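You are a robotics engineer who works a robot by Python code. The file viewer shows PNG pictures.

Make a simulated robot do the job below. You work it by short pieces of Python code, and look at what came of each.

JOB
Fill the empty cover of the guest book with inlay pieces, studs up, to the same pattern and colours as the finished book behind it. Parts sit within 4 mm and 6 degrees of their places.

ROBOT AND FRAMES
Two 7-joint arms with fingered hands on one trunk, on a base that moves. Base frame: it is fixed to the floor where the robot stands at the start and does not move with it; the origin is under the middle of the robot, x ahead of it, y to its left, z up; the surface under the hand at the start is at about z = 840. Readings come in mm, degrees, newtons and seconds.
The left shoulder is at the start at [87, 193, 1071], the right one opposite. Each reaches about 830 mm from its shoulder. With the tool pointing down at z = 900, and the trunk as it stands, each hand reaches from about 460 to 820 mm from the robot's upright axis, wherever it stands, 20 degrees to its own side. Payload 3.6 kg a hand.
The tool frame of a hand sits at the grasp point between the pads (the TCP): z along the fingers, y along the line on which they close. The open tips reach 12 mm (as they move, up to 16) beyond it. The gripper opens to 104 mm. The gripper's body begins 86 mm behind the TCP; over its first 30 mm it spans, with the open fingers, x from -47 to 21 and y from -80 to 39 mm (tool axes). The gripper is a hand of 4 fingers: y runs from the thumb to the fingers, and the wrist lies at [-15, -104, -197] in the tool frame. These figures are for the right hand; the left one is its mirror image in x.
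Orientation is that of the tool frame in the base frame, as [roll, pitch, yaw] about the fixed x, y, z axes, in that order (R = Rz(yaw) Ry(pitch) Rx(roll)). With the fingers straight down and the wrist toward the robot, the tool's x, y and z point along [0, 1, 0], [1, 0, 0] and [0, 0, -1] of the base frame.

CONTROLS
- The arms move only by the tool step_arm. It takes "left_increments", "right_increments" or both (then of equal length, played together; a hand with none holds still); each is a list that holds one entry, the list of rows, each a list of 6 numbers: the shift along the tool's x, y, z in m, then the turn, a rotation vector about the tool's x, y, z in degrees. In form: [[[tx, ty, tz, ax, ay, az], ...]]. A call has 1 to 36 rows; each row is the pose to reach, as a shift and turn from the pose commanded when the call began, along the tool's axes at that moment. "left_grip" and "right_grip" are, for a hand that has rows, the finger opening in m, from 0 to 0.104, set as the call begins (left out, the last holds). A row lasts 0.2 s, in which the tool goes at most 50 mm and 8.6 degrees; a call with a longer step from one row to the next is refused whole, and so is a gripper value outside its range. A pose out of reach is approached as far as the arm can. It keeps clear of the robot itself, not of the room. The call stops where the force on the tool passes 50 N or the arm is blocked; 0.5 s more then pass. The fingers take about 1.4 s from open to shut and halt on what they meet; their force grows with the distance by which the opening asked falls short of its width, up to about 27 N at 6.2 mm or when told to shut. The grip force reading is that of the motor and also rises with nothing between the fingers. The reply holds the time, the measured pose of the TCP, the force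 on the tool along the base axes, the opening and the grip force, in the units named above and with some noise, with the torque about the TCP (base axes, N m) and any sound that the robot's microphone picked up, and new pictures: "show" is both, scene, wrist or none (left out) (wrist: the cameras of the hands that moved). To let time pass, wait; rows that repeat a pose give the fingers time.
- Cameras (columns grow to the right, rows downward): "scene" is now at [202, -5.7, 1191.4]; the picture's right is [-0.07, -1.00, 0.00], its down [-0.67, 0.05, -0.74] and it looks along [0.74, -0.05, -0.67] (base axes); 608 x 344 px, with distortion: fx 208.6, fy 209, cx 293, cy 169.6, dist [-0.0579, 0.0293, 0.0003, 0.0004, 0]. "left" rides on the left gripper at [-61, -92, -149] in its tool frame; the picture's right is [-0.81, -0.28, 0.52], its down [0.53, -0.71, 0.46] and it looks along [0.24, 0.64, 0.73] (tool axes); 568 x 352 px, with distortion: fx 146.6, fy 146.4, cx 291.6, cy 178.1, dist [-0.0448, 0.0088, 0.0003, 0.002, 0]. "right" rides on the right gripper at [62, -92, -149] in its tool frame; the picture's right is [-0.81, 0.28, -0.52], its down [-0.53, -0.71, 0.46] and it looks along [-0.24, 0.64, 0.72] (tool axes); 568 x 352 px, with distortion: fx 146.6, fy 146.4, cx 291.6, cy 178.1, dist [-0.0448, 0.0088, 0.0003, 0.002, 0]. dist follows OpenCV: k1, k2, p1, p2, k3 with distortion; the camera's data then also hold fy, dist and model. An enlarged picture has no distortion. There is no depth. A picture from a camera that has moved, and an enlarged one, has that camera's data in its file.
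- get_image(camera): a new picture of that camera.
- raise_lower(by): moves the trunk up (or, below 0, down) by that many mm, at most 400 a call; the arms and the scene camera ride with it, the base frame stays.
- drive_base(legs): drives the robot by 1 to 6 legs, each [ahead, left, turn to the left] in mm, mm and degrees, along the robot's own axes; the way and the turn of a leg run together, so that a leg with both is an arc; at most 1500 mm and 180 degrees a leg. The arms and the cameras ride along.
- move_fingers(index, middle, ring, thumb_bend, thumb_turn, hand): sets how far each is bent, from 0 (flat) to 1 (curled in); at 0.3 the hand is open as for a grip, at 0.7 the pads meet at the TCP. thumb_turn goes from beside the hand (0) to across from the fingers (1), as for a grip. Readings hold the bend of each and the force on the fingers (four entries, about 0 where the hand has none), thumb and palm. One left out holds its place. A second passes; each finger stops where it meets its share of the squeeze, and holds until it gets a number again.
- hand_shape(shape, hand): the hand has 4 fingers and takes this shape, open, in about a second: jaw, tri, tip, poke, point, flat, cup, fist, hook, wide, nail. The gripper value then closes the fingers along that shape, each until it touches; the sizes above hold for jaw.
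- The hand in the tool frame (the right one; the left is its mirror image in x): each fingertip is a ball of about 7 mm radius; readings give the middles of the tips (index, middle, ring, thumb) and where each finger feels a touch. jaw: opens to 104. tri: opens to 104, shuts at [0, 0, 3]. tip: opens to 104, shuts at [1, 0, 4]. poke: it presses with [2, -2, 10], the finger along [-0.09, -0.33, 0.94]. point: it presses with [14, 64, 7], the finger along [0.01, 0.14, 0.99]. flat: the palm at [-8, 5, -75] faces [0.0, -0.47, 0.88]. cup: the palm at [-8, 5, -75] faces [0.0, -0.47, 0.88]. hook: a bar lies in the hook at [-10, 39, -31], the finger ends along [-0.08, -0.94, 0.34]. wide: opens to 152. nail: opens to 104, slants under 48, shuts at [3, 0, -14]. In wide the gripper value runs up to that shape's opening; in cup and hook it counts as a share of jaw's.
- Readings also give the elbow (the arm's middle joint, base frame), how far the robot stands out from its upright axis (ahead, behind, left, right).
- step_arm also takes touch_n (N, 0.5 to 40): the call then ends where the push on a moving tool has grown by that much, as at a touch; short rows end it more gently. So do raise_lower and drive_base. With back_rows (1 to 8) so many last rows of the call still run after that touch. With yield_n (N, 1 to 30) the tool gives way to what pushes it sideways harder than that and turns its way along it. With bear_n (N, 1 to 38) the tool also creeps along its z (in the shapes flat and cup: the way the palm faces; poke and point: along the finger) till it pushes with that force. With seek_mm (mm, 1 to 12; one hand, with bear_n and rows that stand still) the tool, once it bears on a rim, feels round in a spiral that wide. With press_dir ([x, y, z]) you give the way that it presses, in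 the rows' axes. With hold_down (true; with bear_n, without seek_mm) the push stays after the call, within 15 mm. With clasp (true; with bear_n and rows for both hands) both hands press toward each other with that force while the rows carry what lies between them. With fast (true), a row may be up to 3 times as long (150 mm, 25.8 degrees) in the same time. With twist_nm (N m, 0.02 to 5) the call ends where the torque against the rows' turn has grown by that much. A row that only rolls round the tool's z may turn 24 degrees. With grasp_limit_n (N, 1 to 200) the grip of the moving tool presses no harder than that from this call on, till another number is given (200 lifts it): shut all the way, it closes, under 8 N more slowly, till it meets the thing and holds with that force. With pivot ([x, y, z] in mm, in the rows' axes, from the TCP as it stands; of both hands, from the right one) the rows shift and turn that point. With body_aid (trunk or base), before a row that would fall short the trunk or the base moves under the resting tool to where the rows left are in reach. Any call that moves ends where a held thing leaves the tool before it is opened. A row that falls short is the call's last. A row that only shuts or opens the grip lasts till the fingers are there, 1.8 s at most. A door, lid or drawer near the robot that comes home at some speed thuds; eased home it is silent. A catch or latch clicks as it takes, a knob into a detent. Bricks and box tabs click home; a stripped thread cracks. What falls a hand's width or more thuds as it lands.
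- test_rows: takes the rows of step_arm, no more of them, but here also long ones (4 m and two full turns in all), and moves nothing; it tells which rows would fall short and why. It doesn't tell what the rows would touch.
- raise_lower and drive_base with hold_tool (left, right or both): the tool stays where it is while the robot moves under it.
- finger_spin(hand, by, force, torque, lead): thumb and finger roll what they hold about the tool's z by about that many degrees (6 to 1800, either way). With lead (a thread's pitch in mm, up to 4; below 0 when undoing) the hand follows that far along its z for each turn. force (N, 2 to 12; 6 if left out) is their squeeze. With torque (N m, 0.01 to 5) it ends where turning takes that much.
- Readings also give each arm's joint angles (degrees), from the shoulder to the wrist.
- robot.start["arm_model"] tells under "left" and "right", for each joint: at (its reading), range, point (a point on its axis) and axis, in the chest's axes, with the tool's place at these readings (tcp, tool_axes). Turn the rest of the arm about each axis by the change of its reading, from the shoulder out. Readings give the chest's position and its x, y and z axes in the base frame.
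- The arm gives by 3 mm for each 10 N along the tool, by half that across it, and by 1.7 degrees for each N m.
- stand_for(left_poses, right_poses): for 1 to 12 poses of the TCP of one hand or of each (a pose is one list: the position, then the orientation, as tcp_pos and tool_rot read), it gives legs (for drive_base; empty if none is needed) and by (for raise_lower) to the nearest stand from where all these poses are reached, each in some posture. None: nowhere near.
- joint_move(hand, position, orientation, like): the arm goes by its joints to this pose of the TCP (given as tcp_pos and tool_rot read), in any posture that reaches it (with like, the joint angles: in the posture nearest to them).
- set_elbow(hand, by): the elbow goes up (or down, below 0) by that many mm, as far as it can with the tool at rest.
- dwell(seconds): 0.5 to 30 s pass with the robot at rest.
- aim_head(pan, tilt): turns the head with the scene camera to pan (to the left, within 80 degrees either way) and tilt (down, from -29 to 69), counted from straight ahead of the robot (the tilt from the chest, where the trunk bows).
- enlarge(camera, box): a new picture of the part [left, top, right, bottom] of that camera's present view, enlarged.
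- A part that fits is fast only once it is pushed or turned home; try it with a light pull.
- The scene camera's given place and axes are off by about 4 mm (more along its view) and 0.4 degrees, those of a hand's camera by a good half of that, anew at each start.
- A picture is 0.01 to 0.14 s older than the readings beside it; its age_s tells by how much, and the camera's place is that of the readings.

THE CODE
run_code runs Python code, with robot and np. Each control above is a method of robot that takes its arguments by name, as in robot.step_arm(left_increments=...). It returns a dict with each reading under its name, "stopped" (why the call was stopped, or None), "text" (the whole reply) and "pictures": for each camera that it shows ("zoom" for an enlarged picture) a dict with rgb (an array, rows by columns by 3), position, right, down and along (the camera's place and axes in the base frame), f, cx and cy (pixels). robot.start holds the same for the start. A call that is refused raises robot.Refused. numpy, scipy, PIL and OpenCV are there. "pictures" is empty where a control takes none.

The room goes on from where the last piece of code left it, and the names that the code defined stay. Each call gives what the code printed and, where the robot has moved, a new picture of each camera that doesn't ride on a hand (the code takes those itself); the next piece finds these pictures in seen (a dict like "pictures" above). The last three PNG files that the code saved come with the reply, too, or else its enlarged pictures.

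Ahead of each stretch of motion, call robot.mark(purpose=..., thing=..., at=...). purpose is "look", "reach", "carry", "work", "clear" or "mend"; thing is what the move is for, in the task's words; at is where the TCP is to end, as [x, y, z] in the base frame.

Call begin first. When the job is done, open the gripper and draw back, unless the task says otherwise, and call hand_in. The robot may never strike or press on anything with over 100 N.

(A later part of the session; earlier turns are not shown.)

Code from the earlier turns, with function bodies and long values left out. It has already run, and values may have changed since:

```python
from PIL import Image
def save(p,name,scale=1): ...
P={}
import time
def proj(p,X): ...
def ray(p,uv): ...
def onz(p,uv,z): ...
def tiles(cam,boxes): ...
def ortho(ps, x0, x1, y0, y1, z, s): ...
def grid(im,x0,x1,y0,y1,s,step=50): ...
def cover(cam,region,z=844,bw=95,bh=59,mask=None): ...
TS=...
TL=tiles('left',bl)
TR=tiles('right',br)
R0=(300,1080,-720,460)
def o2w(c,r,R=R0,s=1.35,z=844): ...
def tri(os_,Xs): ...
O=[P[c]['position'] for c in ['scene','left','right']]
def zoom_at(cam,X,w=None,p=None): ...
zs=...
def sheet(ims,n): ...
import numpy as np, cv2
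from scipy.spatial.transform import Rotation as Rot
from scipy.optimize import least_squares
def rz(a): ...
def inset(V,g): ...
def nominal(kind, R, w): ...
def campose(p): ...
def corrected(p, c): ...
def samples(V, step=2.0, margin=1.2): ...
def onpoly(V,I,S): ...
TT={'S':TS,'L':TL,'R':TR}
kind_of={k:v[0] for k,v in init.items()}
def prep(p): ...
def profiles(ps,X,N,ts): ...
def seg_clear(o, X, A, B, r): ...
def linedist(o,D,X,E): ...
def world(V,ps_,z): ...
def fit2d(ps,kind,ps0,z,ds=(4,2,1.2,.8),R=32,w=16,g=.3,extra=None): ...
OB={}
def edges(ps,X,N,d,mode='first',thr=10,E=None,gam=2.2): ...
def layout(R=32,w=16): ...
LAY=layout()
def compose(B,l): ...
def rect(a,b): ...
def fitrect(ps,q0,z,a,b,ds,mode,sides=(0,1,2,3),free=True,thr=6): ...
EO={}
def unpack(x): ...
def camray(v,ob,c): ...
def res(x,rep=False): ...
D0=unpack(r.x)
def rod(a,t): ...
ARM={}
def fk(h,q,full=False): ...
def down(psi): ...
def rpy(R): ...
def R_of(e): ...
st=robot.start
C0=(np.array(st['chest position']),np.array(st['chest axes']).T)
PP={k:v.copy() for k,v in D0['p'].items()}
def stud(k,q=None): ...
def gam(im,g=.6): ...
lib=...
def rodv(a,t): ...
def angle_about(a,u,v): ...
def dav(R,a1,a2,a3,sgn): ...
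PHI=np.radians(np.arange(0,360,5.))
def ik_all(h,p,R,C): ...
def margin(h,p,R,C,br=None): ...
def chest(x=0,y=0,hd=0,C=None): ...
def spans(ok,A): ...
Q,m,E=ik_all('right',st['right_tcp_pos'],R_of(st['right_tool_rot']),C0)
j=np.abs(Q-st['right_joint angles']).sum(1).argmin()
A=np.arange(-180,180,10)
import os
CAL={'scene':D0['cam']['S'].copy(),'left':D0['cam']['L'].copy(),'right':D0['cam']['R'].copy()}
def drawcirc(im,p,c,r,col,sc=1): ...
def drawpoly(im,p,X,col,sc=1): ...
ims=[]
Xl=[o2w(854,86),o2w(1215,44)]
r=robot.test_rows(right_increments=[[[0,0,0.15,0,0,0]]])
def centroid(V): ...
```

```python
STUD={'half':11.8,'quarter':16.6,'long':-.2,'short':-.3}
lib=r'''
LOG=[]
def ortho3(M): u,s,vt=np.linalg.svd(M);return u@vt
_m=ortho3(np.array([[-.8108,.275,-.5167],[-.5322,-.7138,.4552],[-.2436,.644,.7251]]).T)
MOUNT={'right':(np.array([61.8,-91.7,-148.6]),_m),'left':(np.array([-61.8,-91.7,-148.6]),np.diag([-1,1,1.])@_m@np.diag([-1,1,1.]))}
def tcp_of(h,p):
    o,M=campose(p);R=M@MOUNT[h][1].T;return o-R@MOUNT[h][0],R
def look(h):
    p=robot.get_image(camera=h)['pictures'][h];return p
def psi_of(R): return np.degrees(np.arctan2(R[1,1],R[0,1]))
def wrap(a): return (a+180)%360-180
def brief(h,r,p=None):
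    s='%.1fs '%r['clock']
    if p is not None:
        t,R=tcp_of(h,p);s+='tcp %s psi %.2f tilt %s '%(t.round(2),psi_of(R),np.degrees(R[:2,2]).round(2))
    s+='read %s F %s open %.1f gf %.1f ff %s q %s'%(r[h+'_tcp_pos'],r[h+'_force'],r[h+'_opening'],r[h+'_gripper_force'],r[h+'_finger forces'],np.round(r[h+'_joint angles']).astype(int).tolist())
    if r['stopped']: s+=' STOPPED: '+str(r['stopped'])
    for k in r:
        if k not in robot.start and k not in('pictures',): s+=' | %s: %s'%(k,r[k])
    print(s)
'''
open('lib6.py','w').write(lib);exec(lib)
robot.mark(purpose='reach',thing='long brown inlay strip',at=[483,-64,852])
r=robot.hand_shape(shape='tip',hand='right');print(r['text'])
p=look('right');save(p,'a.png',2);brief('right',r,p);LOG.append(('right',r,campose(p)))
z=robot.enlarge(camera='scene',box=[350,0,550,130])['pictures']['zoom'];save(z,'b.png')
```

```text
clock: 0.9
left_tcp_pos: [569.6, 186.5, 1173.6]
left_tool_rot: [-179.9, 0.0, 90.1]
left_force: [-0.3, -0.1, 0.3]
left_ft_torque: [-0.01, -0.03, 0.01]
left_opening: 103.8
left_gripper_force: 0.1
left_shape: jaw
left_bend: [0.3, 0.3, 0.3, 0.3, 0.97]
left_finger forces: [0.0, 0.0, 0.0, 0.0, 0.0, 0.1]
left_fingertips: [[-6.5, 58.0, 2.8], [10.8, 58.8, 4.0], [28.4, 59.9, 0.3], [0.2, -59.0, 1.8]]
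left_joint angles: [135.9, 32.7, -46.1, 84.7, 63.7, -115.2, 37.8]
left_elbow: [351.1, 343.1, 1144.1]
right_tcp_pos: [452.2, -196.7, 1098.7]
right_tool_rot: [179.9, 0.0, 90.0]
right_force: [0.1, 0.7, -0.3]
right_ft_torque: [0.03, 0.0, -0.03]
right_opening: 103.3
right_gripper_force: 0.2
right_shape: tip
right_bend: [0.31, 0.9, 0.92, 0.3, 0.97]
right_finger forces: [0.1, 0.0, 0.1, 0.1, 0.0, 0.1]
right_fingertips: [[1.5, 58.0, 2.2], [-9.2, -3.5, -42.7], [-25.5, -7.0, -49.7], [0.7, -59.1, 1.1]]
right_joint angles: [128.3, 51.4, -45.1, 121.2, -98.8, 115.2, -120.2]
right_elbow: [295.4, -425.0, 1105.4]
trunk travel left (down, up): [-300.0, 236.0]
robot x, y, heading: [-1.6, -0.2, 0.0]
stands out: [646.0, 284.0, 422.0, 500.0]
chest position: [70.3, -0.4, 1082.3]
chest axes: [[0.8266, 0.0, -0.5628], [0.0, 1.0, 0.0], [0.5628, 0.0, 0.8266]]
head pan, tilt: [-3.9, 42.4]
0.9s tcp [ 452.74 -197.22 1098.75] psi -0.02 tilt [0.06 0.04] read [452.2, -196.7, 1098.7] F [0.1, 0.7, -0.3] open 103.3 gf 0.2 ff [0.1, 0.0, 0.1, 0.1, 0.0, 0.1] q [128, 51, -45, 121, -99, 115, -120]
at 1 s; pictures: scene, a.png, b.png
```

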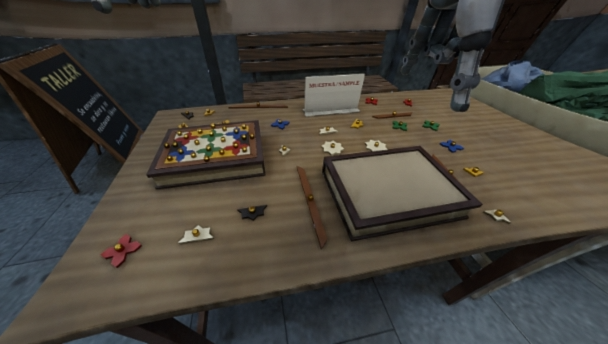

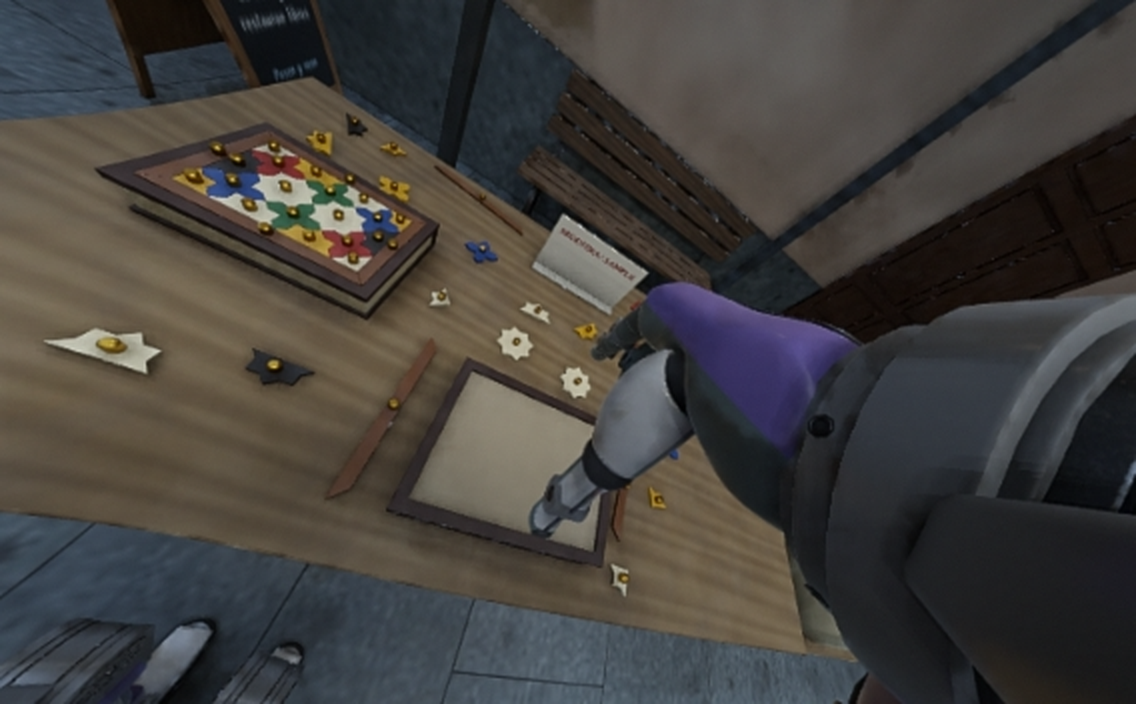

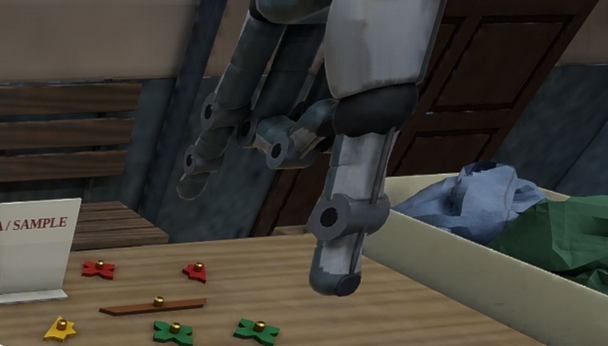

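```python
lib=r'''
MOUNT['right']=(np.array([61.5,-91.8,-148.6]),MOUNT['right'][1]);MOUNT['left']=(np.array([-61.5,-91.8,-148.6]),MOUNT['left'][1])
def dense(wps,rad=40):
    # wps: [x,y,z,psi]; corners rounded
    W=np.array(wps,float);sc=np.array([1,1,1,2.0]);out=[W[0]]
    L=[np.linalg.norm((W[i+1]-W[i])*sc) for i in range(len(W)-1)]
    for i in range(1,len(W)-1):
        r=rad[i-1] if np.ndim(rad) else rad
        r1,r2=(r if np.ndim(r) else (r,r))
        a=W[i]+(W[i-1]-W[i])*min(r1/max(L[i-1],1e-6),.85 if i==1 else .5);b=W[i]+(W[i+1]-W[i])*min(r2/max(L[i],1e-6),.85 if i==len(W)-2 else .5)
        for t in np.linspace(0,1,15): out.append((1-t)**2*a+2*t*(1-t)*W[i]+t*t*b)
    out.append(W[-1]);out=np.array(out);D=[out[0]]
    for a,b in zip(out[:-1],out[1:]):
        n=max(1,int(np.linalg.norm((b-a)*sc)/2))
        for t in np.arange(1,n+1)/n: D.append(a+(b-a)*t)
    return np.array(D)
def timed(D,v=42.,w=8.,v0=.22,v1=.12,acc=.28):
    d=np.diff(D,axis=0);ds=np.maximum(np.linalg.norm(d[:,:3],axis=1)/v,abs(d[:,3])/w)+1e-9;s=np.r_[0,np.cumsum(ds)]
    sp=np.minimum(1,np.minimum(np.sqrt(v0**2+2*acc*s),np.sqrt(v1**2+2*acc*.7*(s[-1]-s))))
    t=np.r_[0,np.cumsum(ds/((sp[1:]+sp[:-1])/2))];n=max(1,int(np.ceil(t[-1])))
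    return np.stack([np.interp(np.arange(1,n+1)/n*t[-1],t,D[:,i]) for i in range(4)],1)
def rows_for(p0,R0,poses,tilt=None):
    out=[]
    for q in poses:
        R=down(q[3])
        if tilt is not None: R=R@tilt
        out.append([*map(float,(R0.T@(q[:3]-p0))/1000),*map(float,Rot.from_matrix(R0.T@R).as_rotvec(degrees=True))])
    return out
def handpts(h,op=26):
    y=op/2+7;pts=[]
    def cap(a,b,r):
        for t in np.linspace(0,1,5): pts.append([*(np.array(a)+(np.array(b)-np.array(a))*t),r])
    cap((1,y,4),(3,y+16,-16),7.5);cap((3,y+16,-16),(6,y+24,-45),10);cap((6,y+24,-45),(8,25,-86),13)
    cap((0,-y,3),(0,-y-14,-18),8);cap((0,-y-14,-18),(0,-y-32,-45),12);cap((0,-y-32,-45),(0,-62,-86),17)
    cap((-10,-3,-42),(-10,25,-32),10);cap((-27,-7,-49),(-27,22,-38),10);cap((-10,25,-32),(-10,35,-70),11);cap((-30,22,-38),(-33,30,-75),12)
    for x in(-32,6): cap((x,-65,-101),(x,24,-101),15)
    cap((-15,-50,-130),(-15,-104,-197),48);cap((20,-85,-150),(62,-92,-152),24)
    pts=np.array(pts)
    if h=='left': pts[:,0]*=-1
    return pts
def boxdist(X,c,yaw,a,b,ztop):
    u=(X[...,:2]-c)@rz(yaw)[:2,:2];d=np.stack([abs(u[...,0])-a,abs(u[...,1])-b,X[...,2]-ztop],-1)
    return np.linalg.norm(np.maximum(d,0),axis=-1)+np.minimum(d.max(-1),0)
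def clearance(h,D,held=None,skip=(),op=26,dyaw=0):
    # least gap of hand (and held piece) to books, sign and studs along the path
    D=np.asarray(D)[::2] if len(D)>20 else np.asarray(D);H=handpts(h,op);Rs=np.array([down(a) for a in D[:,3]])
    X=D[:,None,:3]+np.einsum('nij,kj->nki',Rs,H[:,:3]);r=H[:,3];sets=[('hand',X,r)]
    if held:
        V=nominal(kind_of[held],32,16);I,S=samples(V,6,.1);Q=onpoly(V,I,S)[0]-[STUD.get(kind_of[held],0),0];Q=np.c_[Q,np.full(len(Q),-18.)]
        sets.append(('piece',D[:,None,:3]+np.array([Q@rz(a+dyaw).T for a in D[:,3]]),np.zeros(len(Q))))
    out={}
    for nm,X,r in sets:
        o={'book':boxdist(X,EB[:2],EB[2],94,126,EB[3])-r,'sample':boxdist(X,np.array([644.4,169.7]),6.65,94,126,905)-r,
           'sign':boxdist(X,np.array([880,-192.]),6.65,6,102,973)-r,'signfoot':boxdist(X,np.array([884,-193.]),6.65,26,102,852)-r}
        for k in PP:
            if k in skip or k==held: continue
            s=stud(k);zt=(EB[3] if k in DONE else 847)+11
            o[k]=np.hypot(np.maximum(np.linalg.norm(X[...,:2]-s,axis=-1)-6,0),np.maximum(X[...,2]-zt,0))-r
        o={k:v.min(1) for k,v in o.items()}
        out[nm]=[(k,round(float(v.min()),1),round(v.argmin()/max(1,len(D)-1),2)) for k,v in sorted(o.items(),key=lambda kv:kv[1].min())[:3]]
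    return out
def slot(n): return compose(EB[:3],LAY[n][1:])
def slotstud(n): return world(np.array([[STUD.get(LAY[n][0],0),0]]),slot(n),0)[0][:2]
'''
open('lib7.py','w').write(lib);exec(lib)
EB=D0['eb'].copy();DONE={}
p0,R0_=tcp_of('right',look('right'))
CMD={'right':(p0.copy(),down(0))}
s=stud('L2');t_=slotstud('far');print(s,t_)
ps=[np.r_[s,890,45],np.r_[s,859,45],np.r_[s,930,45],np.r_[t_,930,-45],np.r_[t_,902,-45]]
r=robot.test_rows(right_increments=[rows_for(*CMD['right'],ps)]);print(r['text'])
D=dense([np.r_[p0,0],np.r_[s,950,45],np.r_[s,884,45]],[(200,50)]);print(clearance('right',D,skip=['L2']));print(timed(D).round(1))
print(clearance('right',[np.r_[s,859,45]],skip=['L2']))
```

```text
[482.84845008 -63.6644384 ] [ 562.12010608 -231.47874113]
every row is in reach
right fingertips at the last pose, as now bent (base frame): [[604.0, -272.0, 898.0], [554.0, -234.0, 943.0], [540.0, -243.0, 951.0], [521.0, -189.0, 899.0]]
{'hand': [('book', 19.9, np.float64(1.0)), ('sample', 74.4, np.float64(1.0)), ('K2', 97.3, np.float64(1.0))]}
[[ 454.7 -188.7 1089.6    2.8]
 [ 457.9 -174.4 1073.5    7.6]
 [ 462.5 -153.8 1050.    14.6]
 [ 467.7 -130.9 1022.3   22.3]
 [ 472.9 -107.9  992.3   30.1]
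 [ 477.7  -86.5  960.2   37.3]
 [ 481.   -71.8  932.1   42.2]
 [ 482.6  -64.6  909.2   44.7]
 [ 482.8  -63.7  892.8   45. ]
 [ 482.8  -63.7  884.    45. ]]
{'hand': [('book', 5.3, np.float64(0.0)), ('sample', 70.5, np.float64(0.0)), ('K2', 89.3, np.float64(0.0))]}
at 1 s; pictures: scene
```

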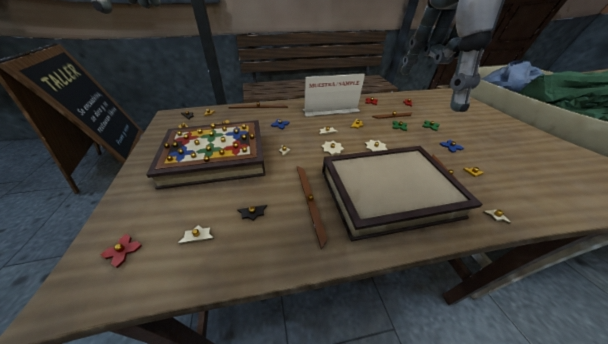

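```python
for k in('L2','S2'):
    print(k,[(a,clearance('right',[np.r_[stud(k),859,a]],skip=[k])['hand'][0][:2]) for a in range(-60,100,15)])
for a in (15,25,35):
    ps=[np.r_[s,890,a],np.r_[s,859,a],np.r_[s,930,a],np.r_[t_,930,a-90],np.r_[t_,902,a-90]]
    print(a,robot.test_rows(right_increments=[rows_for(*CMD['right'],ps)])['text'].split('\n')[0],[round(margin('right',q[:3],down(q[3]),C0,1)) for q in ps])
```

```text
L2 [(-60, ('book', 4.8)), (-45, ('book', 3.5)), (-30, ('book', 2.3)), (-15, ('book', 3.4)), (0, ('book', 6.7)), (15, ('book', 12.3)), (30, ('book', 15.3)), (45, ('book', 5.3)), (60, ('book', -1.1)), (75, ('book', -3.2)), (90, ('book', -4.8))]
S2 [(-60, ('book', -2.2)), (-45, ('book', 1.7)), (-30, ('book', 9.3)), (-15, ('book', 19.9)), (0, ('book', 32.4)), (15, ('book', 30.4)), (30, ('book', 20.5)), (45, ('book', 12.5)), (60, ('book', 7.0)), (75, ('book', 4.1)), (90, ('book', 2.9))]
15 every row is in reach [15, 15, 8, 15, 19]
25 every row is in reach [16, 16, 11, 17, 20]
35 every row is in reach [18, 18, 14, 20, 21]
at 1 s; pictures: scene
```

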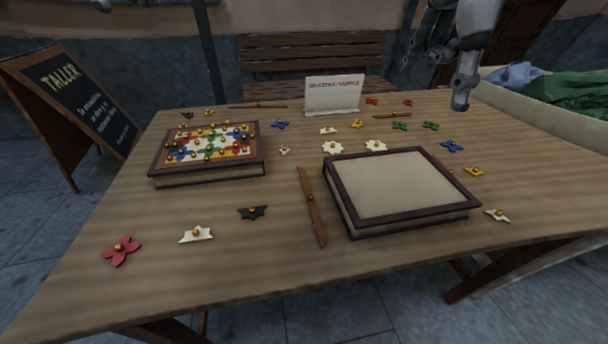

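```python
lib=r'''
LAST={}
def cur(h): p,R=CMD[h];return np.r_[p,psi_of(R)]
def run(h,poses,grip=None,quiet=False,**kw):
    # poses: commanded [x,y,z,psi] rows
    p0,R0=CMD[h];rows=rows_for(p0,R0,poses);a={h+'_increments':[rows]}
    if grip is not None: a[h+'_grip']=grip/1000
    r=robot.step_arm(**a,**kw);p=look(h);t,R=tcp_of(h,p)
    if r['stopped']: CMD[h]=(t-ERR.get(h,np.zeros(4))[:3],down(psi_of(R)-ERR.get(h,np.zeros(4))[3]))
    else:
        CMD[h]=(np.array(poses[-1][:3],float),down(poses[-1][3]));ERR[h]=np.r_[t-CMD[h][0],wrap(psi_of(R)-poses[-1][3])]
    LAST[h]=(r,p);LOG.append((h,{k:v for k,v in r.items() if k!='pictures'},campose(p),np.array(poses[-1])))
    if not quiet: brief(h,r,p);print('   err',ERR[h].round(2),'tips',r[h+'_fingertips'][0],r[h+'_fingertips'][3],'chest',r['chest position'])
    return r
ERR={}
'''
open('lib8.py','w').write(lib);exec(lib)
s=stud('L2')
D=dense([cur('right'),np.r_[s,950,22],np.r_[s,884,22]],[(200,50)]);print(clearance('right',D,skip=['L2']))
r=run('right',timed(D),grip=28)
print(r['text'])
p=LAST['right'][1];save(p,'a.png',2)
z=zoom_at('right',[*s,860],140,p);save(z,'b.png',1.5)
z2=zoom_at('scene',[*s,890],101,P['scene']);save(z2,'c.png',1.5)
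```

```text
{'hand': [('book', 31.0, np.float64(1.0)), ('sample', 78.1, np.float64(1.0)), ('K2', 108.4, np.float64(1.0))]}
3.4s tcp [483.12 -63.11 884.77] psi 21.88 tilt [ 0.32 -0.17] read [483.1, -62.4, 882.5] F [0.4, 0.0, 0.6] open 28.5 gf 0.0 ff [0.0, 0.0, 0.0, 0.0, 0.0, 0.0] q [109, 44, -72, 128, -125, 83, -122] | right joints allow a turn about the tool's z of: [320.0, -30.0]
   err [ 0.28  0.55  0.77 -0.12] tips [0.0, 21.4, 4.4] [0.1, -22.1, 2.8] chest [69.6, 1.1, 1082.7]
clock: 3.4
left_tcp_pos: [569.5, 186.4, 1173.6]
left_tool_rot: [-180.0, 0.1, 90.1]
left_force: [1.1, -0.4, 0.1]
left_ft_torque: [-0.05, -0.01, 0.02]
left_opening: 103.8
left_gripper_force: 0.1
left_shape: jaw
left_bend: [0.3, 0.3, 0.3, 0.3, 0.97]
left_finger forces: [0.0, 0.0, 0.0, 0.0, 0.0, 0.0]
left_fingertips: [[-6.5, 58.0, 2.8], [10.8, 58.8, 4.0], [28.4, 59.9, 0.3], [0.2, -59.0, 1.8]]
left_joint angles: [135.9, 33.0, -46.7, 84.9, 64.2, -114.7, 38.1]
left_elbow: [349.6, 346.7, 1147.1]
right_tcp_pos: [483.1, -62.4, 882.5]
right_tool_rot: [179.8, 0.2, 111.9]
right_force: [0.4, 0.0, 0.6]
right_ft_torque: [-0.02, 0.03, 0.0]
right_opening: 28.5
right_gripper_force: 0.0
right_shape: tip
right_bend: [0.59, 0.93, 0.95, 0.59, 1.0]
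right_finger forces: [0.0, 0.0, 0.0, 0.0, 0.0, 0.0]
right_fingertips: [[0.0, 21.4, 4.4], [-9.0, -3.7, -47.0], [-25.3, -6.8, -54.7], [0.1, -22.1, 2.8]]
right_joint angles: [109.3, 44.3, -71.5, 128.3, -125.4, 83.3, -121.7]
right_elbow: [324.3, -394.1, 1020.1]
right joints allow a turn about the tool's z of: [320.0, -30.0]
trunk travel left (down, up): [-300.0, 236.0]
robot x, y, heading: [-1.6, -0.2, 0.0]
stands out: [646.0, 284.0, 424.0, 460.0]
chest position: [69.6, 1.1, 1082.7]
chest axes: [[0.8273, 0.0, -0.5617], [0.0, 1.0, 0.0], [0.5617, 0.0, 0.8273]]
head pan, tilt: [-3.9, 42.4]
at 3 s; pictures: scene, a.png, b.png, c.png
```

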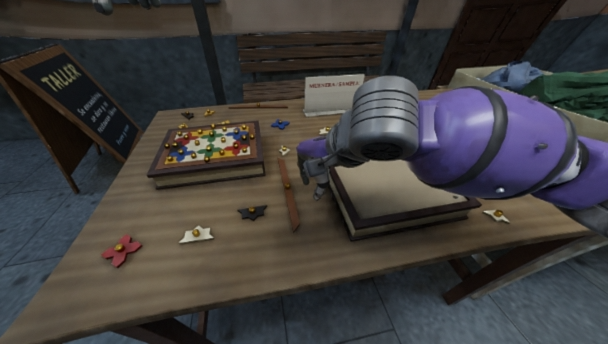

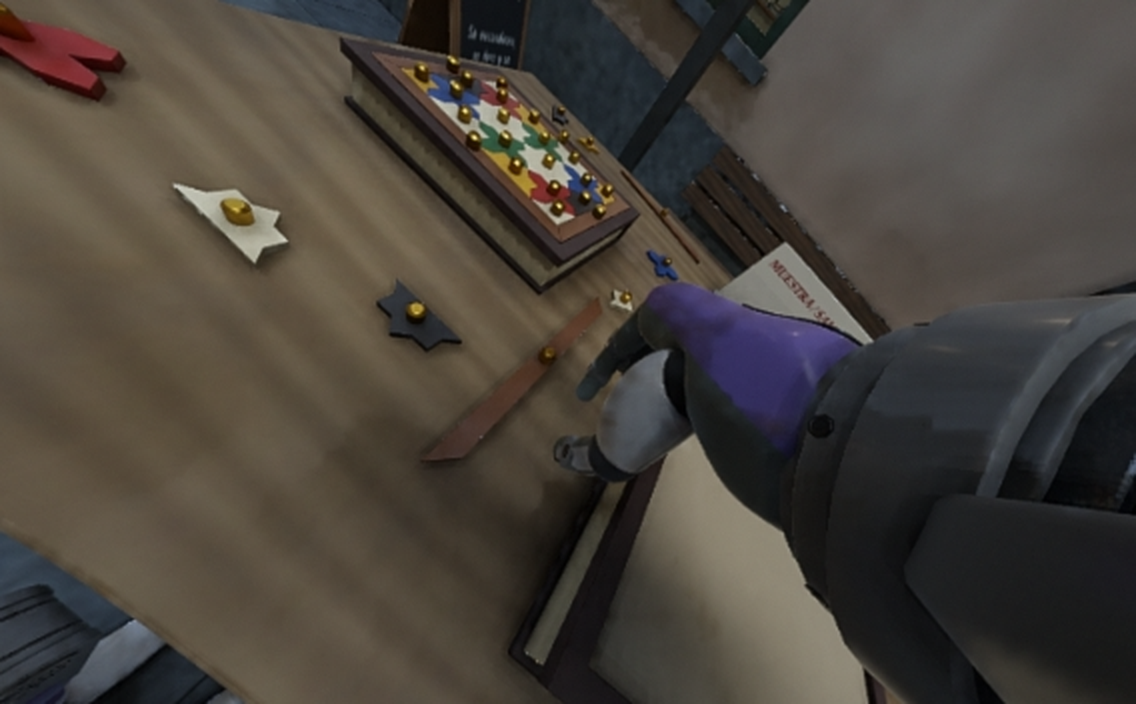

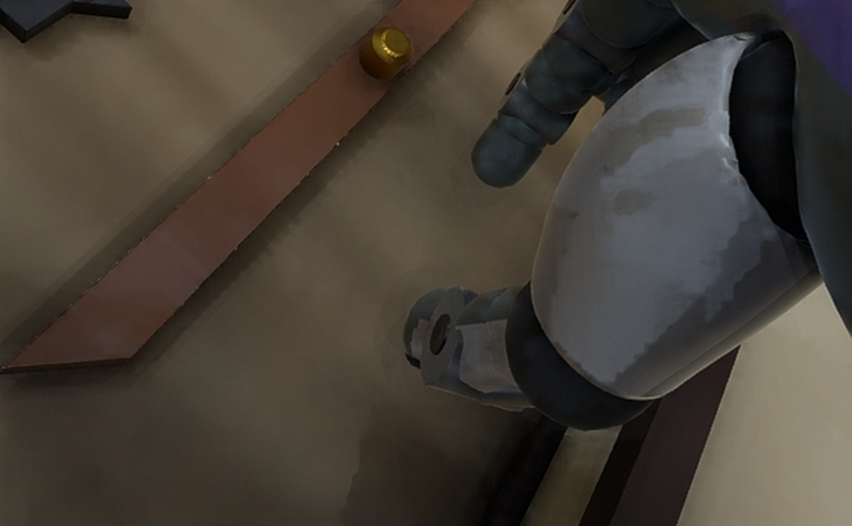

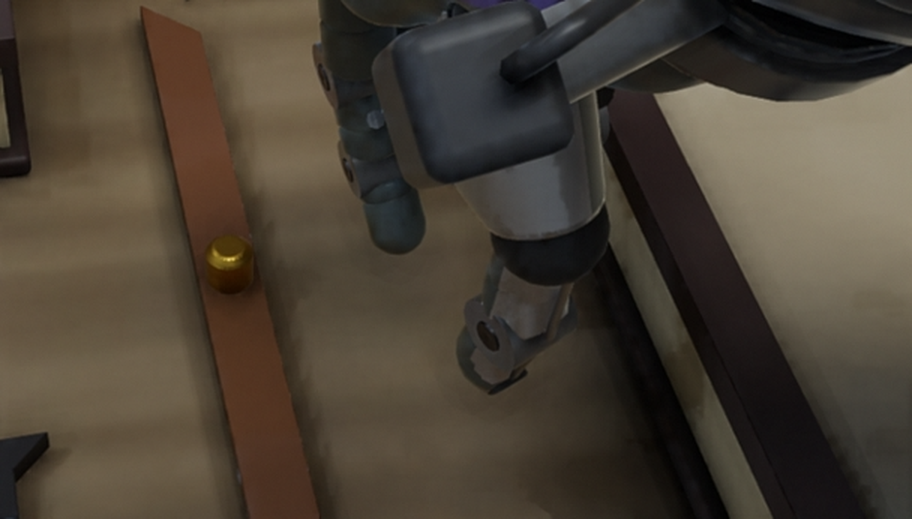

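```python
lib=r'''
def views(cam,X,p=None,zoom=6,maxn=9):
    # enlarged tiles that cover the points X
    p=p or look(cam);uv=proj(corrected(p,CAL[cam]),np.asarray(X,float));H,W=p['rgb'].shape[:2]
    uv=uv[np.isfinite(uv).all(1)];uv=uv[(uv[:,0]>4)&(uv[:,0]<W-4)&(uv[:,1]>4)&(uv[:,1]<H-4)]
    w=int(W/zoom);h=int(H/zoom);out=[];m=5
    while len(uv) and len(out)<maxn:
        best=None
        for c in uv[::max(1,len(uv)//40)]:
            for sx in(0,.5,1):
                for sy in(0,.5,1):
                    l=c[0]-m-.01-sx*(w-2*m-.02);t=c[1]-m-.01-sy*(h-2*m-.02)
                    ins=(uv[:,0]>=l+m)&(uv[:,0]<=l+w-m)&(uv[:,1]>=t+m)&(uv[:,1]<=t+h-m)
                    if best is None or ins.sum()>best.sum(): best=ins
        c=(uv[best].min(0)+uv[best].max(0))/2;l=int(np.clip(round(c[0]-w/2),0,W-w));t=int(np.clip(round(c[1]-h/2),0,H-h))
        z=robot.enlarge(camera=cam,box=[l,t,l+w,t+h])['pictures']['zoom'];z['raw']=campose(z);out.append(corrected(z,CAL[cam]));uv=uv[~best]
    return out
def outline(kind,q,z,step=4,g=.3):
    V=inset(nominal(kind,32,16),g);I,S=samples(V,step,.01);return onpoly(world(V,q,z),I,S)[0]
'''
open('lib9.py','w').write(lib);exec(lib)
ps_=look('scene');pr=LAST['right'][1]
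print(onz(corrected(pr,CAL['right']),[(599/2,299/2),(421/2,461/2)],847),onz(corrected(ps_,CAL['scene']),[(281,159),(294,231)],847))
a=ortho(corrected(P['scene'],CAL['scene']),*R0,847,.7);b=ortho(corrected(ps_,CAL['scene']),*R0,847,.7)
Image.fromarray(sheet([a,b,cv2.absdiff(a,b)*2],2)).save('a.png')
```

```text
[[627.71268277   1.12942756 847.        ]
 [408.71860798 -22.17042355 847.        ]] [[621.62863058  -5.58688388 847.        ]
 [409.46083977 -24.04424095 847.        ]]
at 3 s; pictures: a.png
```

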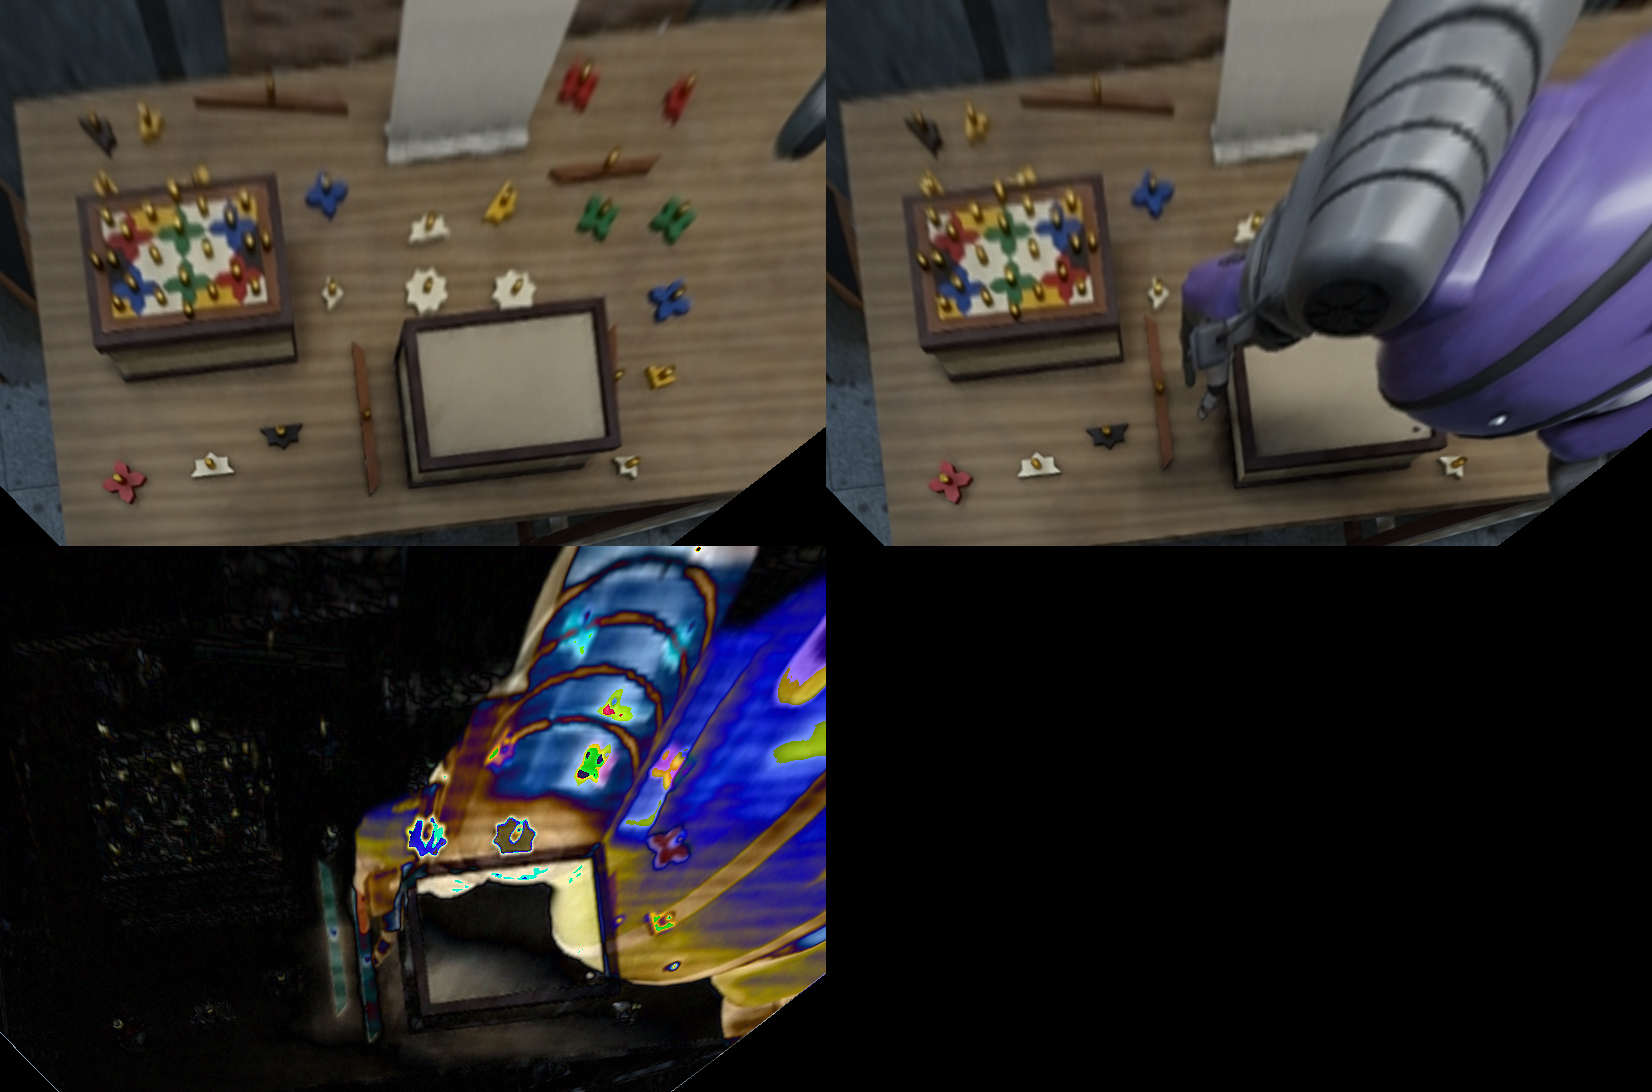

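```python
PP['L2']=np.array([518.5,-17.8,276.2])
CALOBS=[]
def meas(cam,k,p=None,ds=(3,1.5,1),z=847,zoom=6,show=None,q0=None,T=None):
    q0=PP[k] if q0 is None else q0
    T=T or views(cam,outline(kind_of[k],q0,z),p,zoom)
    if not T: return None,None,T
    q,ob=fit2d(T,kind_of[k],q0,z,ds=ds)
    if ob: print(cam,k,q.round(2),'d',(q-q0).round(2),'frac %.2f rms %.2f mean %.2f'%(ob['frac'],ob['rms'],ob['mean']),len(T))
    else: print(cam,k,'no fit')
    return q,ob,T
def keep(cam,key,ob,T):
    o,M=campose(T[0]);d=(ob['Y']-o)@M;d/=np.linalg.norm(d,axis=1,keepdims=True)
    CALOBS.append(dict(cam=cam,key=key,raw=T[0]['raw'],d=d,I=ob['I'],S=ob['S']))
for cam,p in(('right',pr),('scene',ps_)):
    for k in ['L2','K2','Wh2','Wq1','R2']:
        q,ob,T=meas(cam,k,p)
        if ob and ob['frac']>.5: keep(cam,k+('b' if k=='L2' else ''),ob,T)
        if k=='L2' and cam=='right': qL=q
```

```text
right L2 [520.86 -16.24 276.86] d [2.36 1.56 0.66] frac 0.94 rms 0.21 mean -0.11 2
right K2 [470.99  59.34 187.82] d [0.33 1.33 0.2 ] frac 0.89 rms 0.17 mean -0.13 1
right Wh2 [401.53 155.63   6.31] d [0.11 0.82 0.08] frac 0.86 rms 0.05 mean -0.03 1
right Wq1 [661.58 -30.49  92.23] d [1.73 1.27 0.29] frac 0.70 rms 0.06 mean 0.00 1
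right R2 [391.31 282.99  13.54] d [-0.02  0.05  0.07] frac 0.47 rms 0.15 mean -0.10 1
scene L2 [519.86 -17.32 276.74] d [1.36 0.48 0.54] frac 0.86 rms 0.20 mean -0.14 2
scene K2 [470.58  57.99 187.75] d [-0.08 -0.02  0.13] frac 0.87 rms 0.13 mean 0.01 1
scene Wh2 [401.3  154.8    6.19] d [-0.11 -0.02 -0.03] frac 0.93 rms 0.05 mean -0.03 1
scene Wq1 [659.76 -31.9   91.81] d [-0.08 -0.14 -0.13] frac 0.70 rms 0.07 mean -0.03 1
scene R2 [391.31 282.98  13.45] d [-0.02  0.04 -0.02] frac 0.88 rms 0.14 mean -0.10 1
at 3 s; pictures: 154_zoom.png, 155_zoom.png, 156_zoom.png
```

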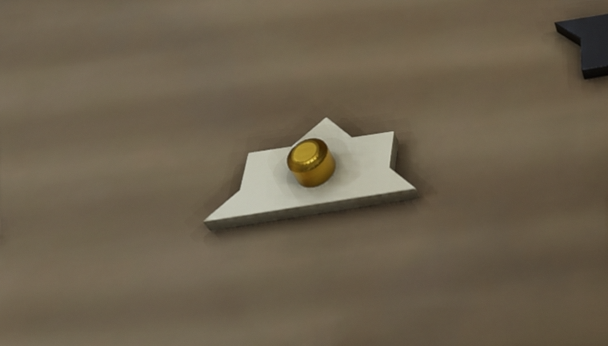

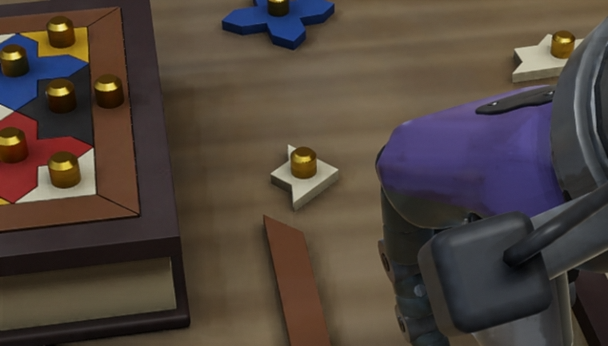

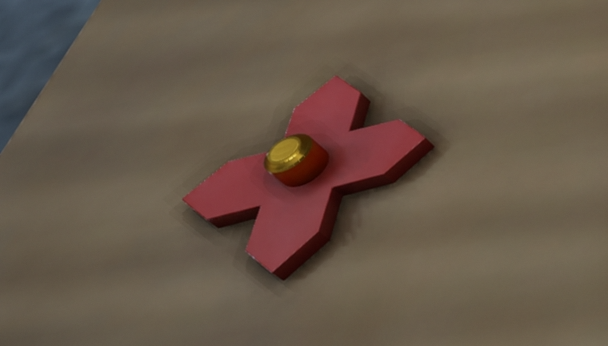

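```python
from scipy.sparse import lil_matrix
CN={'S':'scene','L':'left','R':'right'}
BASEOBS=[]
def addbase(v,key,ob,ty):
    o,M=campose(TT[v][0]);BASEOBS.append(dict(cam=CN[v],key=key,raw=(o,M),d=ob['d'],I=ob['I'],S=ob['S'],ty=ty))
for (k,v),ob in OB.items(): addbase(v,k,ob,'top')
for (n,v),ob in EO.items():
    if (n,v)!=('in','L'): addbase(v,n,ob,'book')
lib=r'''
def bundle(obs,nmax=36,verbose=True):
    obs=[dict(o) for o in obs]
    for o in obs:
        j=np.unique(np.linspace(0,len(o['I'])-1,nmax*(2 if o.get('ty')=='book' else 1)).astype(int));o['d']=o['d'][j];o['I']=o['I'][j];o['S']=o['S'][j]
    keys=sorted({o['key'] for o in obs if o.get('ty','top')=='top'});base=lambda k:k.rstrip('bcdef') if k not in kind_of else k
    cams=['scene','left','right'];n0=18+1+4+5
    x0=np.r_[np.concatenate([CAL[c] for c in cams]),ZT,EB,BK,np.concatenate([KP.get(k,PP[base(k)]) for k in keys])]
    SH={k:inset(nominal(k,32,16),.36) for k in['star','half','quarter','cross','long','short']}
    def f(x):
        out=[];Rc={c:Rot.from_rotvec(np.radians(x[6*i+3:6*i+6])).as_matrix() for i,c in enumerate(cams)}
        for o in obs:
            i=cams.index(o['cam']);oo,M=o['raw'];oo=oo+M@x[6*i:6*i+3];D=o['d']@(M@Rc[o['cam']]).T
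            if o.get('ty','top')=='top': j=n0+3*keys.index(o['key']);V=world(SH[kind_of[base(o['key'])]],x[j:j+3],x[18])
            else: V=world(rect(*(x[25:27] if o['key']=='out' else x[23:25])),x[19:22],x[22]-(x[27] if o['key']=='floor' else 0))
            X,E=onpoly(V,o['I'],o['S']);out.append(linedist(oo,D,X,E)*min(1.5,400/np.linalg.norm(X[0]-oo)))
        out.append(x[:18]/np.repeat([2.5,.25,1.4,.14,1.4,.14],3)*.25);out.append((x[n0:]-x0[n0:])*.003);out.append((x[18:n0]-x0[18:n0])*.003)
        return np.concatenate(out)
    m=len(f(x0));Sp=lil_matrix((m,len(x0)),dtype=int);r0=0
    for o in obs:
        n=len(o['I']);i=cams.index(o['cam']);Sp[r0:r0+n,6*i:6*i+6]=1
        if o.get('ty','top')=='top': j=n0+3*keys.index(o['key']);Sp[r0:r0+n,j:j+3]=1;Sp[r0:r0+n,18]=1
        else: Sp[r0:r0+n,19:n0]=1
        r0+=n
    for c in list(range(18))+list(range(n0,len(x0)))+list(range(18,n0)): Sp[r0,c]=1;r0+=1
    from scipy.optimize._numdiff import approx_derivative
    r=least_squares(f,x0,jac=lambda x:approx_derivative(f,x,method='2-point',abs_step=1e-4,sparsity=Sp).toarray(),loss='soft_l1',f_scale=.12,max_nfev=20);x=r.x
    if verbose:
        for i,c in enumerate(cams): print(c,x[6*i:6*i+6].round(2))
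        print('zt %.2f'%x[18],'eb',x[19:23].round(2),'bk',x[23:28].round(2),'rms %.3f'%np.sqrt(np.mean(r.fun**2)))
    return dict(cal={c:x[6*i:6*i+6] for i,c in enumerate(cams)},zt=x[18],eb=x[19:23],bk=x[23:28],kp={k:x[n0+3*i:n0+3*i+3] for i,k in enumerate(keys)})
def adopt(b):
    global ZT,EB,BK
    CAL.update(b['cal']);ZT=b['zt'];EB=b['eb'].copy();BK=b['bk'].copy();KP.update(b['kp'])
    for k in PP:
        if k not in DONE and ALIAS.get(k,k) in KP: PP[k]=KP[ALIAS.get(k,k)].copy()
'''
open('lib10.py','w').write(lib);exec(lib)
ZT=847.;BK=np.r_[D0['in'],D0['out'],D0['dep']];KP={k:v.copy() for k,v in D0['p'].items()};KP['L2b']=qL.copy();ALIAS={'L2':'L2b'}
t=time.time();b=bundle(BASEOBS+CALOBS);adopt(b);print(time.time()-t,PP['L2'])
tp,Rt=tcp_of('right',pr);r=LAST['right'][0]
ims=[]
for zz,cam in((z,'right'),(z2,'scene')):
    p=corrected(zz,CAL[cam]);im=cv2.resize(np.asarray(zz['rgb']).astype(np.uint8),None,fx=2,fy=2,interpolation=cv2.INTER_CUBIC);im=gam(im,.7)
    for j in(0,3):
        X=tp+Rt@np.array(r['right_fingertips'][j]);uv=proj(p,X);rad=7*p['f']/((X-p['position'])@p['along'])
        cv2.circle(im,tuple(np.round((uv+.5)*2-.5).astype(int)),int(round(rad*2)),(0,255,255),1,cv2.LINE_AA)
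    ims.append(im[100:650,400:1000])
Image.fromarray(sheet(ims,2)).save('a.png')
```

```text
scene [ 0.51  1.85 -1.15  0.03  0.12  0.08]
left [-1.45  1.63  0.67 -0.07  0.11  0.09]
right [-1.8  -1.46 -1.25  0.05  0.18 -0.  ]
zt 847.24 eb [ 488.15 -238.36    6.55  890.53] bk [ 80.26 112.38  93.68 125.53   5.56] rms 0.121
3.57952880859375 [518.29122147 -16.18234224 276.73753407]
at 3 s; pictures: a.png
```

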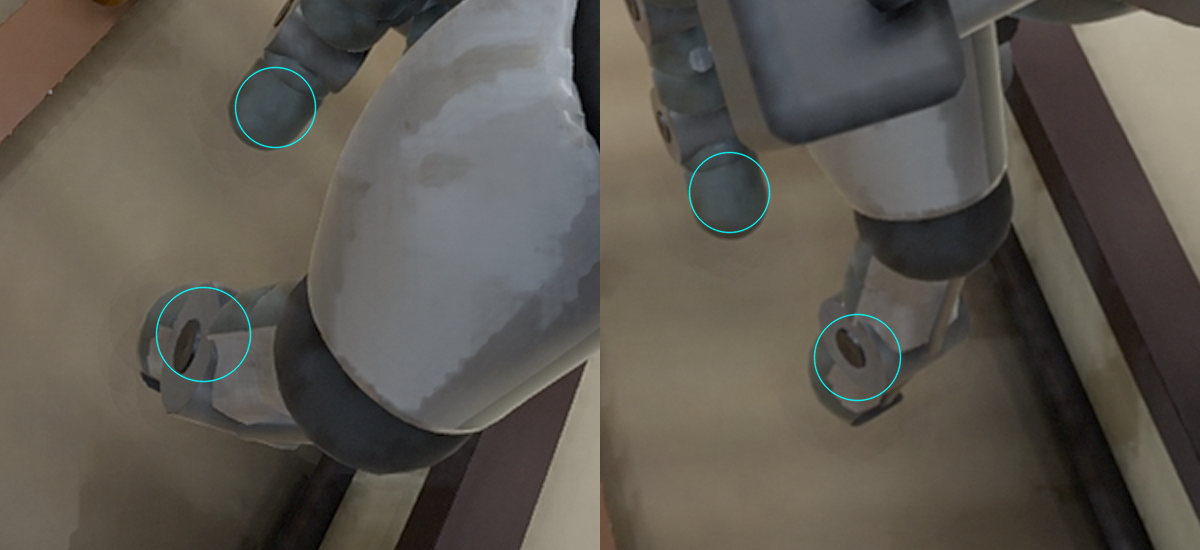

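```python
s=stud('L2')
robot.mark(purpose='reach',thing='long brown inlay strip',at=[float(s[0]),float(s[1]),859])
e=ERR['right']
D=dense([cur('right'),np.r_[s,884,22]-e,np.r_[s,876,22]-e],[(30,7)])
r=run('right',timed(D));pr=LAST['right'][1]
q,ob,T=meas('right','L2',pr);keep('right','L2b',ob,T)
for k in ['K2','Wq1']:
    q_,ob_,T_=meas('right',k,pr)
    if ob_ and ob_['frac']>.5: keep('right',k,ob_,T_)
z=zoom_at('right',[*s,860],95,pr);save(z,'b.png',1.5)
```

```text
4.7s tcp [518.06 -15.08 875.2 ] psi 21.89 tilt [ 0.1  -0.05] read [518.9, -15.1, 874.4] F [0.1, -0.1, -0.4] open 28.5 gf 0.0 ff [0.1, 0.1, 0.0, 0.0, 0.0, 0.0] q [110, 34, -74, 117, -128, 83, -122] | right joints allow a turn about the tool's z of: [320.0, -30.0]
   err [ 0.07  1.46 -0.03 -0.23] tips [0.0, 21.4, 4.4] [0.1, -22.1, 2.8] chest [69.6, 1.1, 1082.7]
right L2 [520.26 -13.66 274.5 ] d [ 1.96  2.52 -2.23] frac 0.34 rms 0.23 mean -0.01 4
right K2 [468.19  59.84 187.64] d [-0.78  0.7   0.08] frac 0.94 rms 0.14 mean -0.09 1
right Wq1 [658.65 -29.67  92.19] d [0.81 1.3  0.5 ] frac 0.17 rms 0.21 mean -0.02 1
at 5 s; pictures: scene, b.png
```

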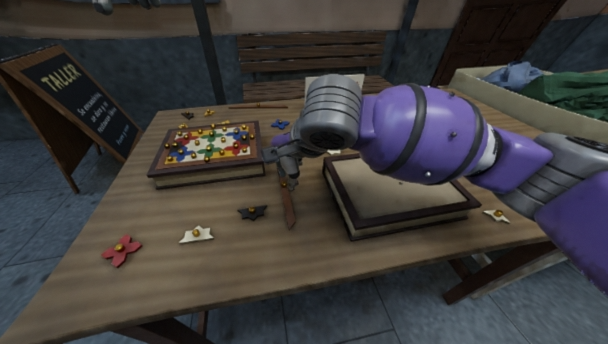

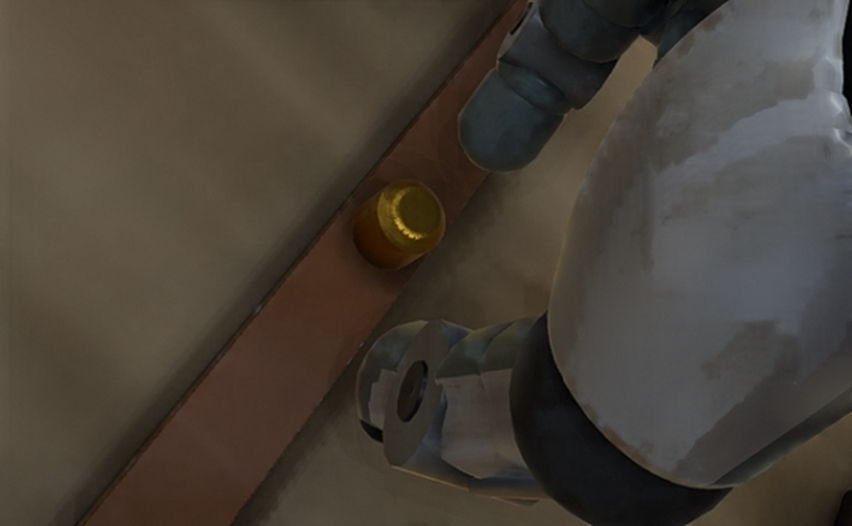

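```python
CALOBS.pop(-2)
print([(o['cam'],o['key']) for o in CALOBS[-3:]])
ims=[]
for t_ in T:
    im=gam(t_['rgb'],.6).copy();drawpoly(im,t_,world(inset(nominal('long',32,16),.3),PP['L2'],ZT),(0,255,255))
    for uv in proj(t_,ob['Y']): cv2.circle(im,tuple(np.round(uv).astype(int)),1,(255,0,255),-1)
    ims.append(im)
Image.fromarray(sheet(ims,2)).save('a.png');save(pr,'b.png',2)
```

```text
[('scene', 'Wq1'), ('scene', 'R2'), ('right', 'K2')]
at 5 s; pictures: a.png, b.png
```

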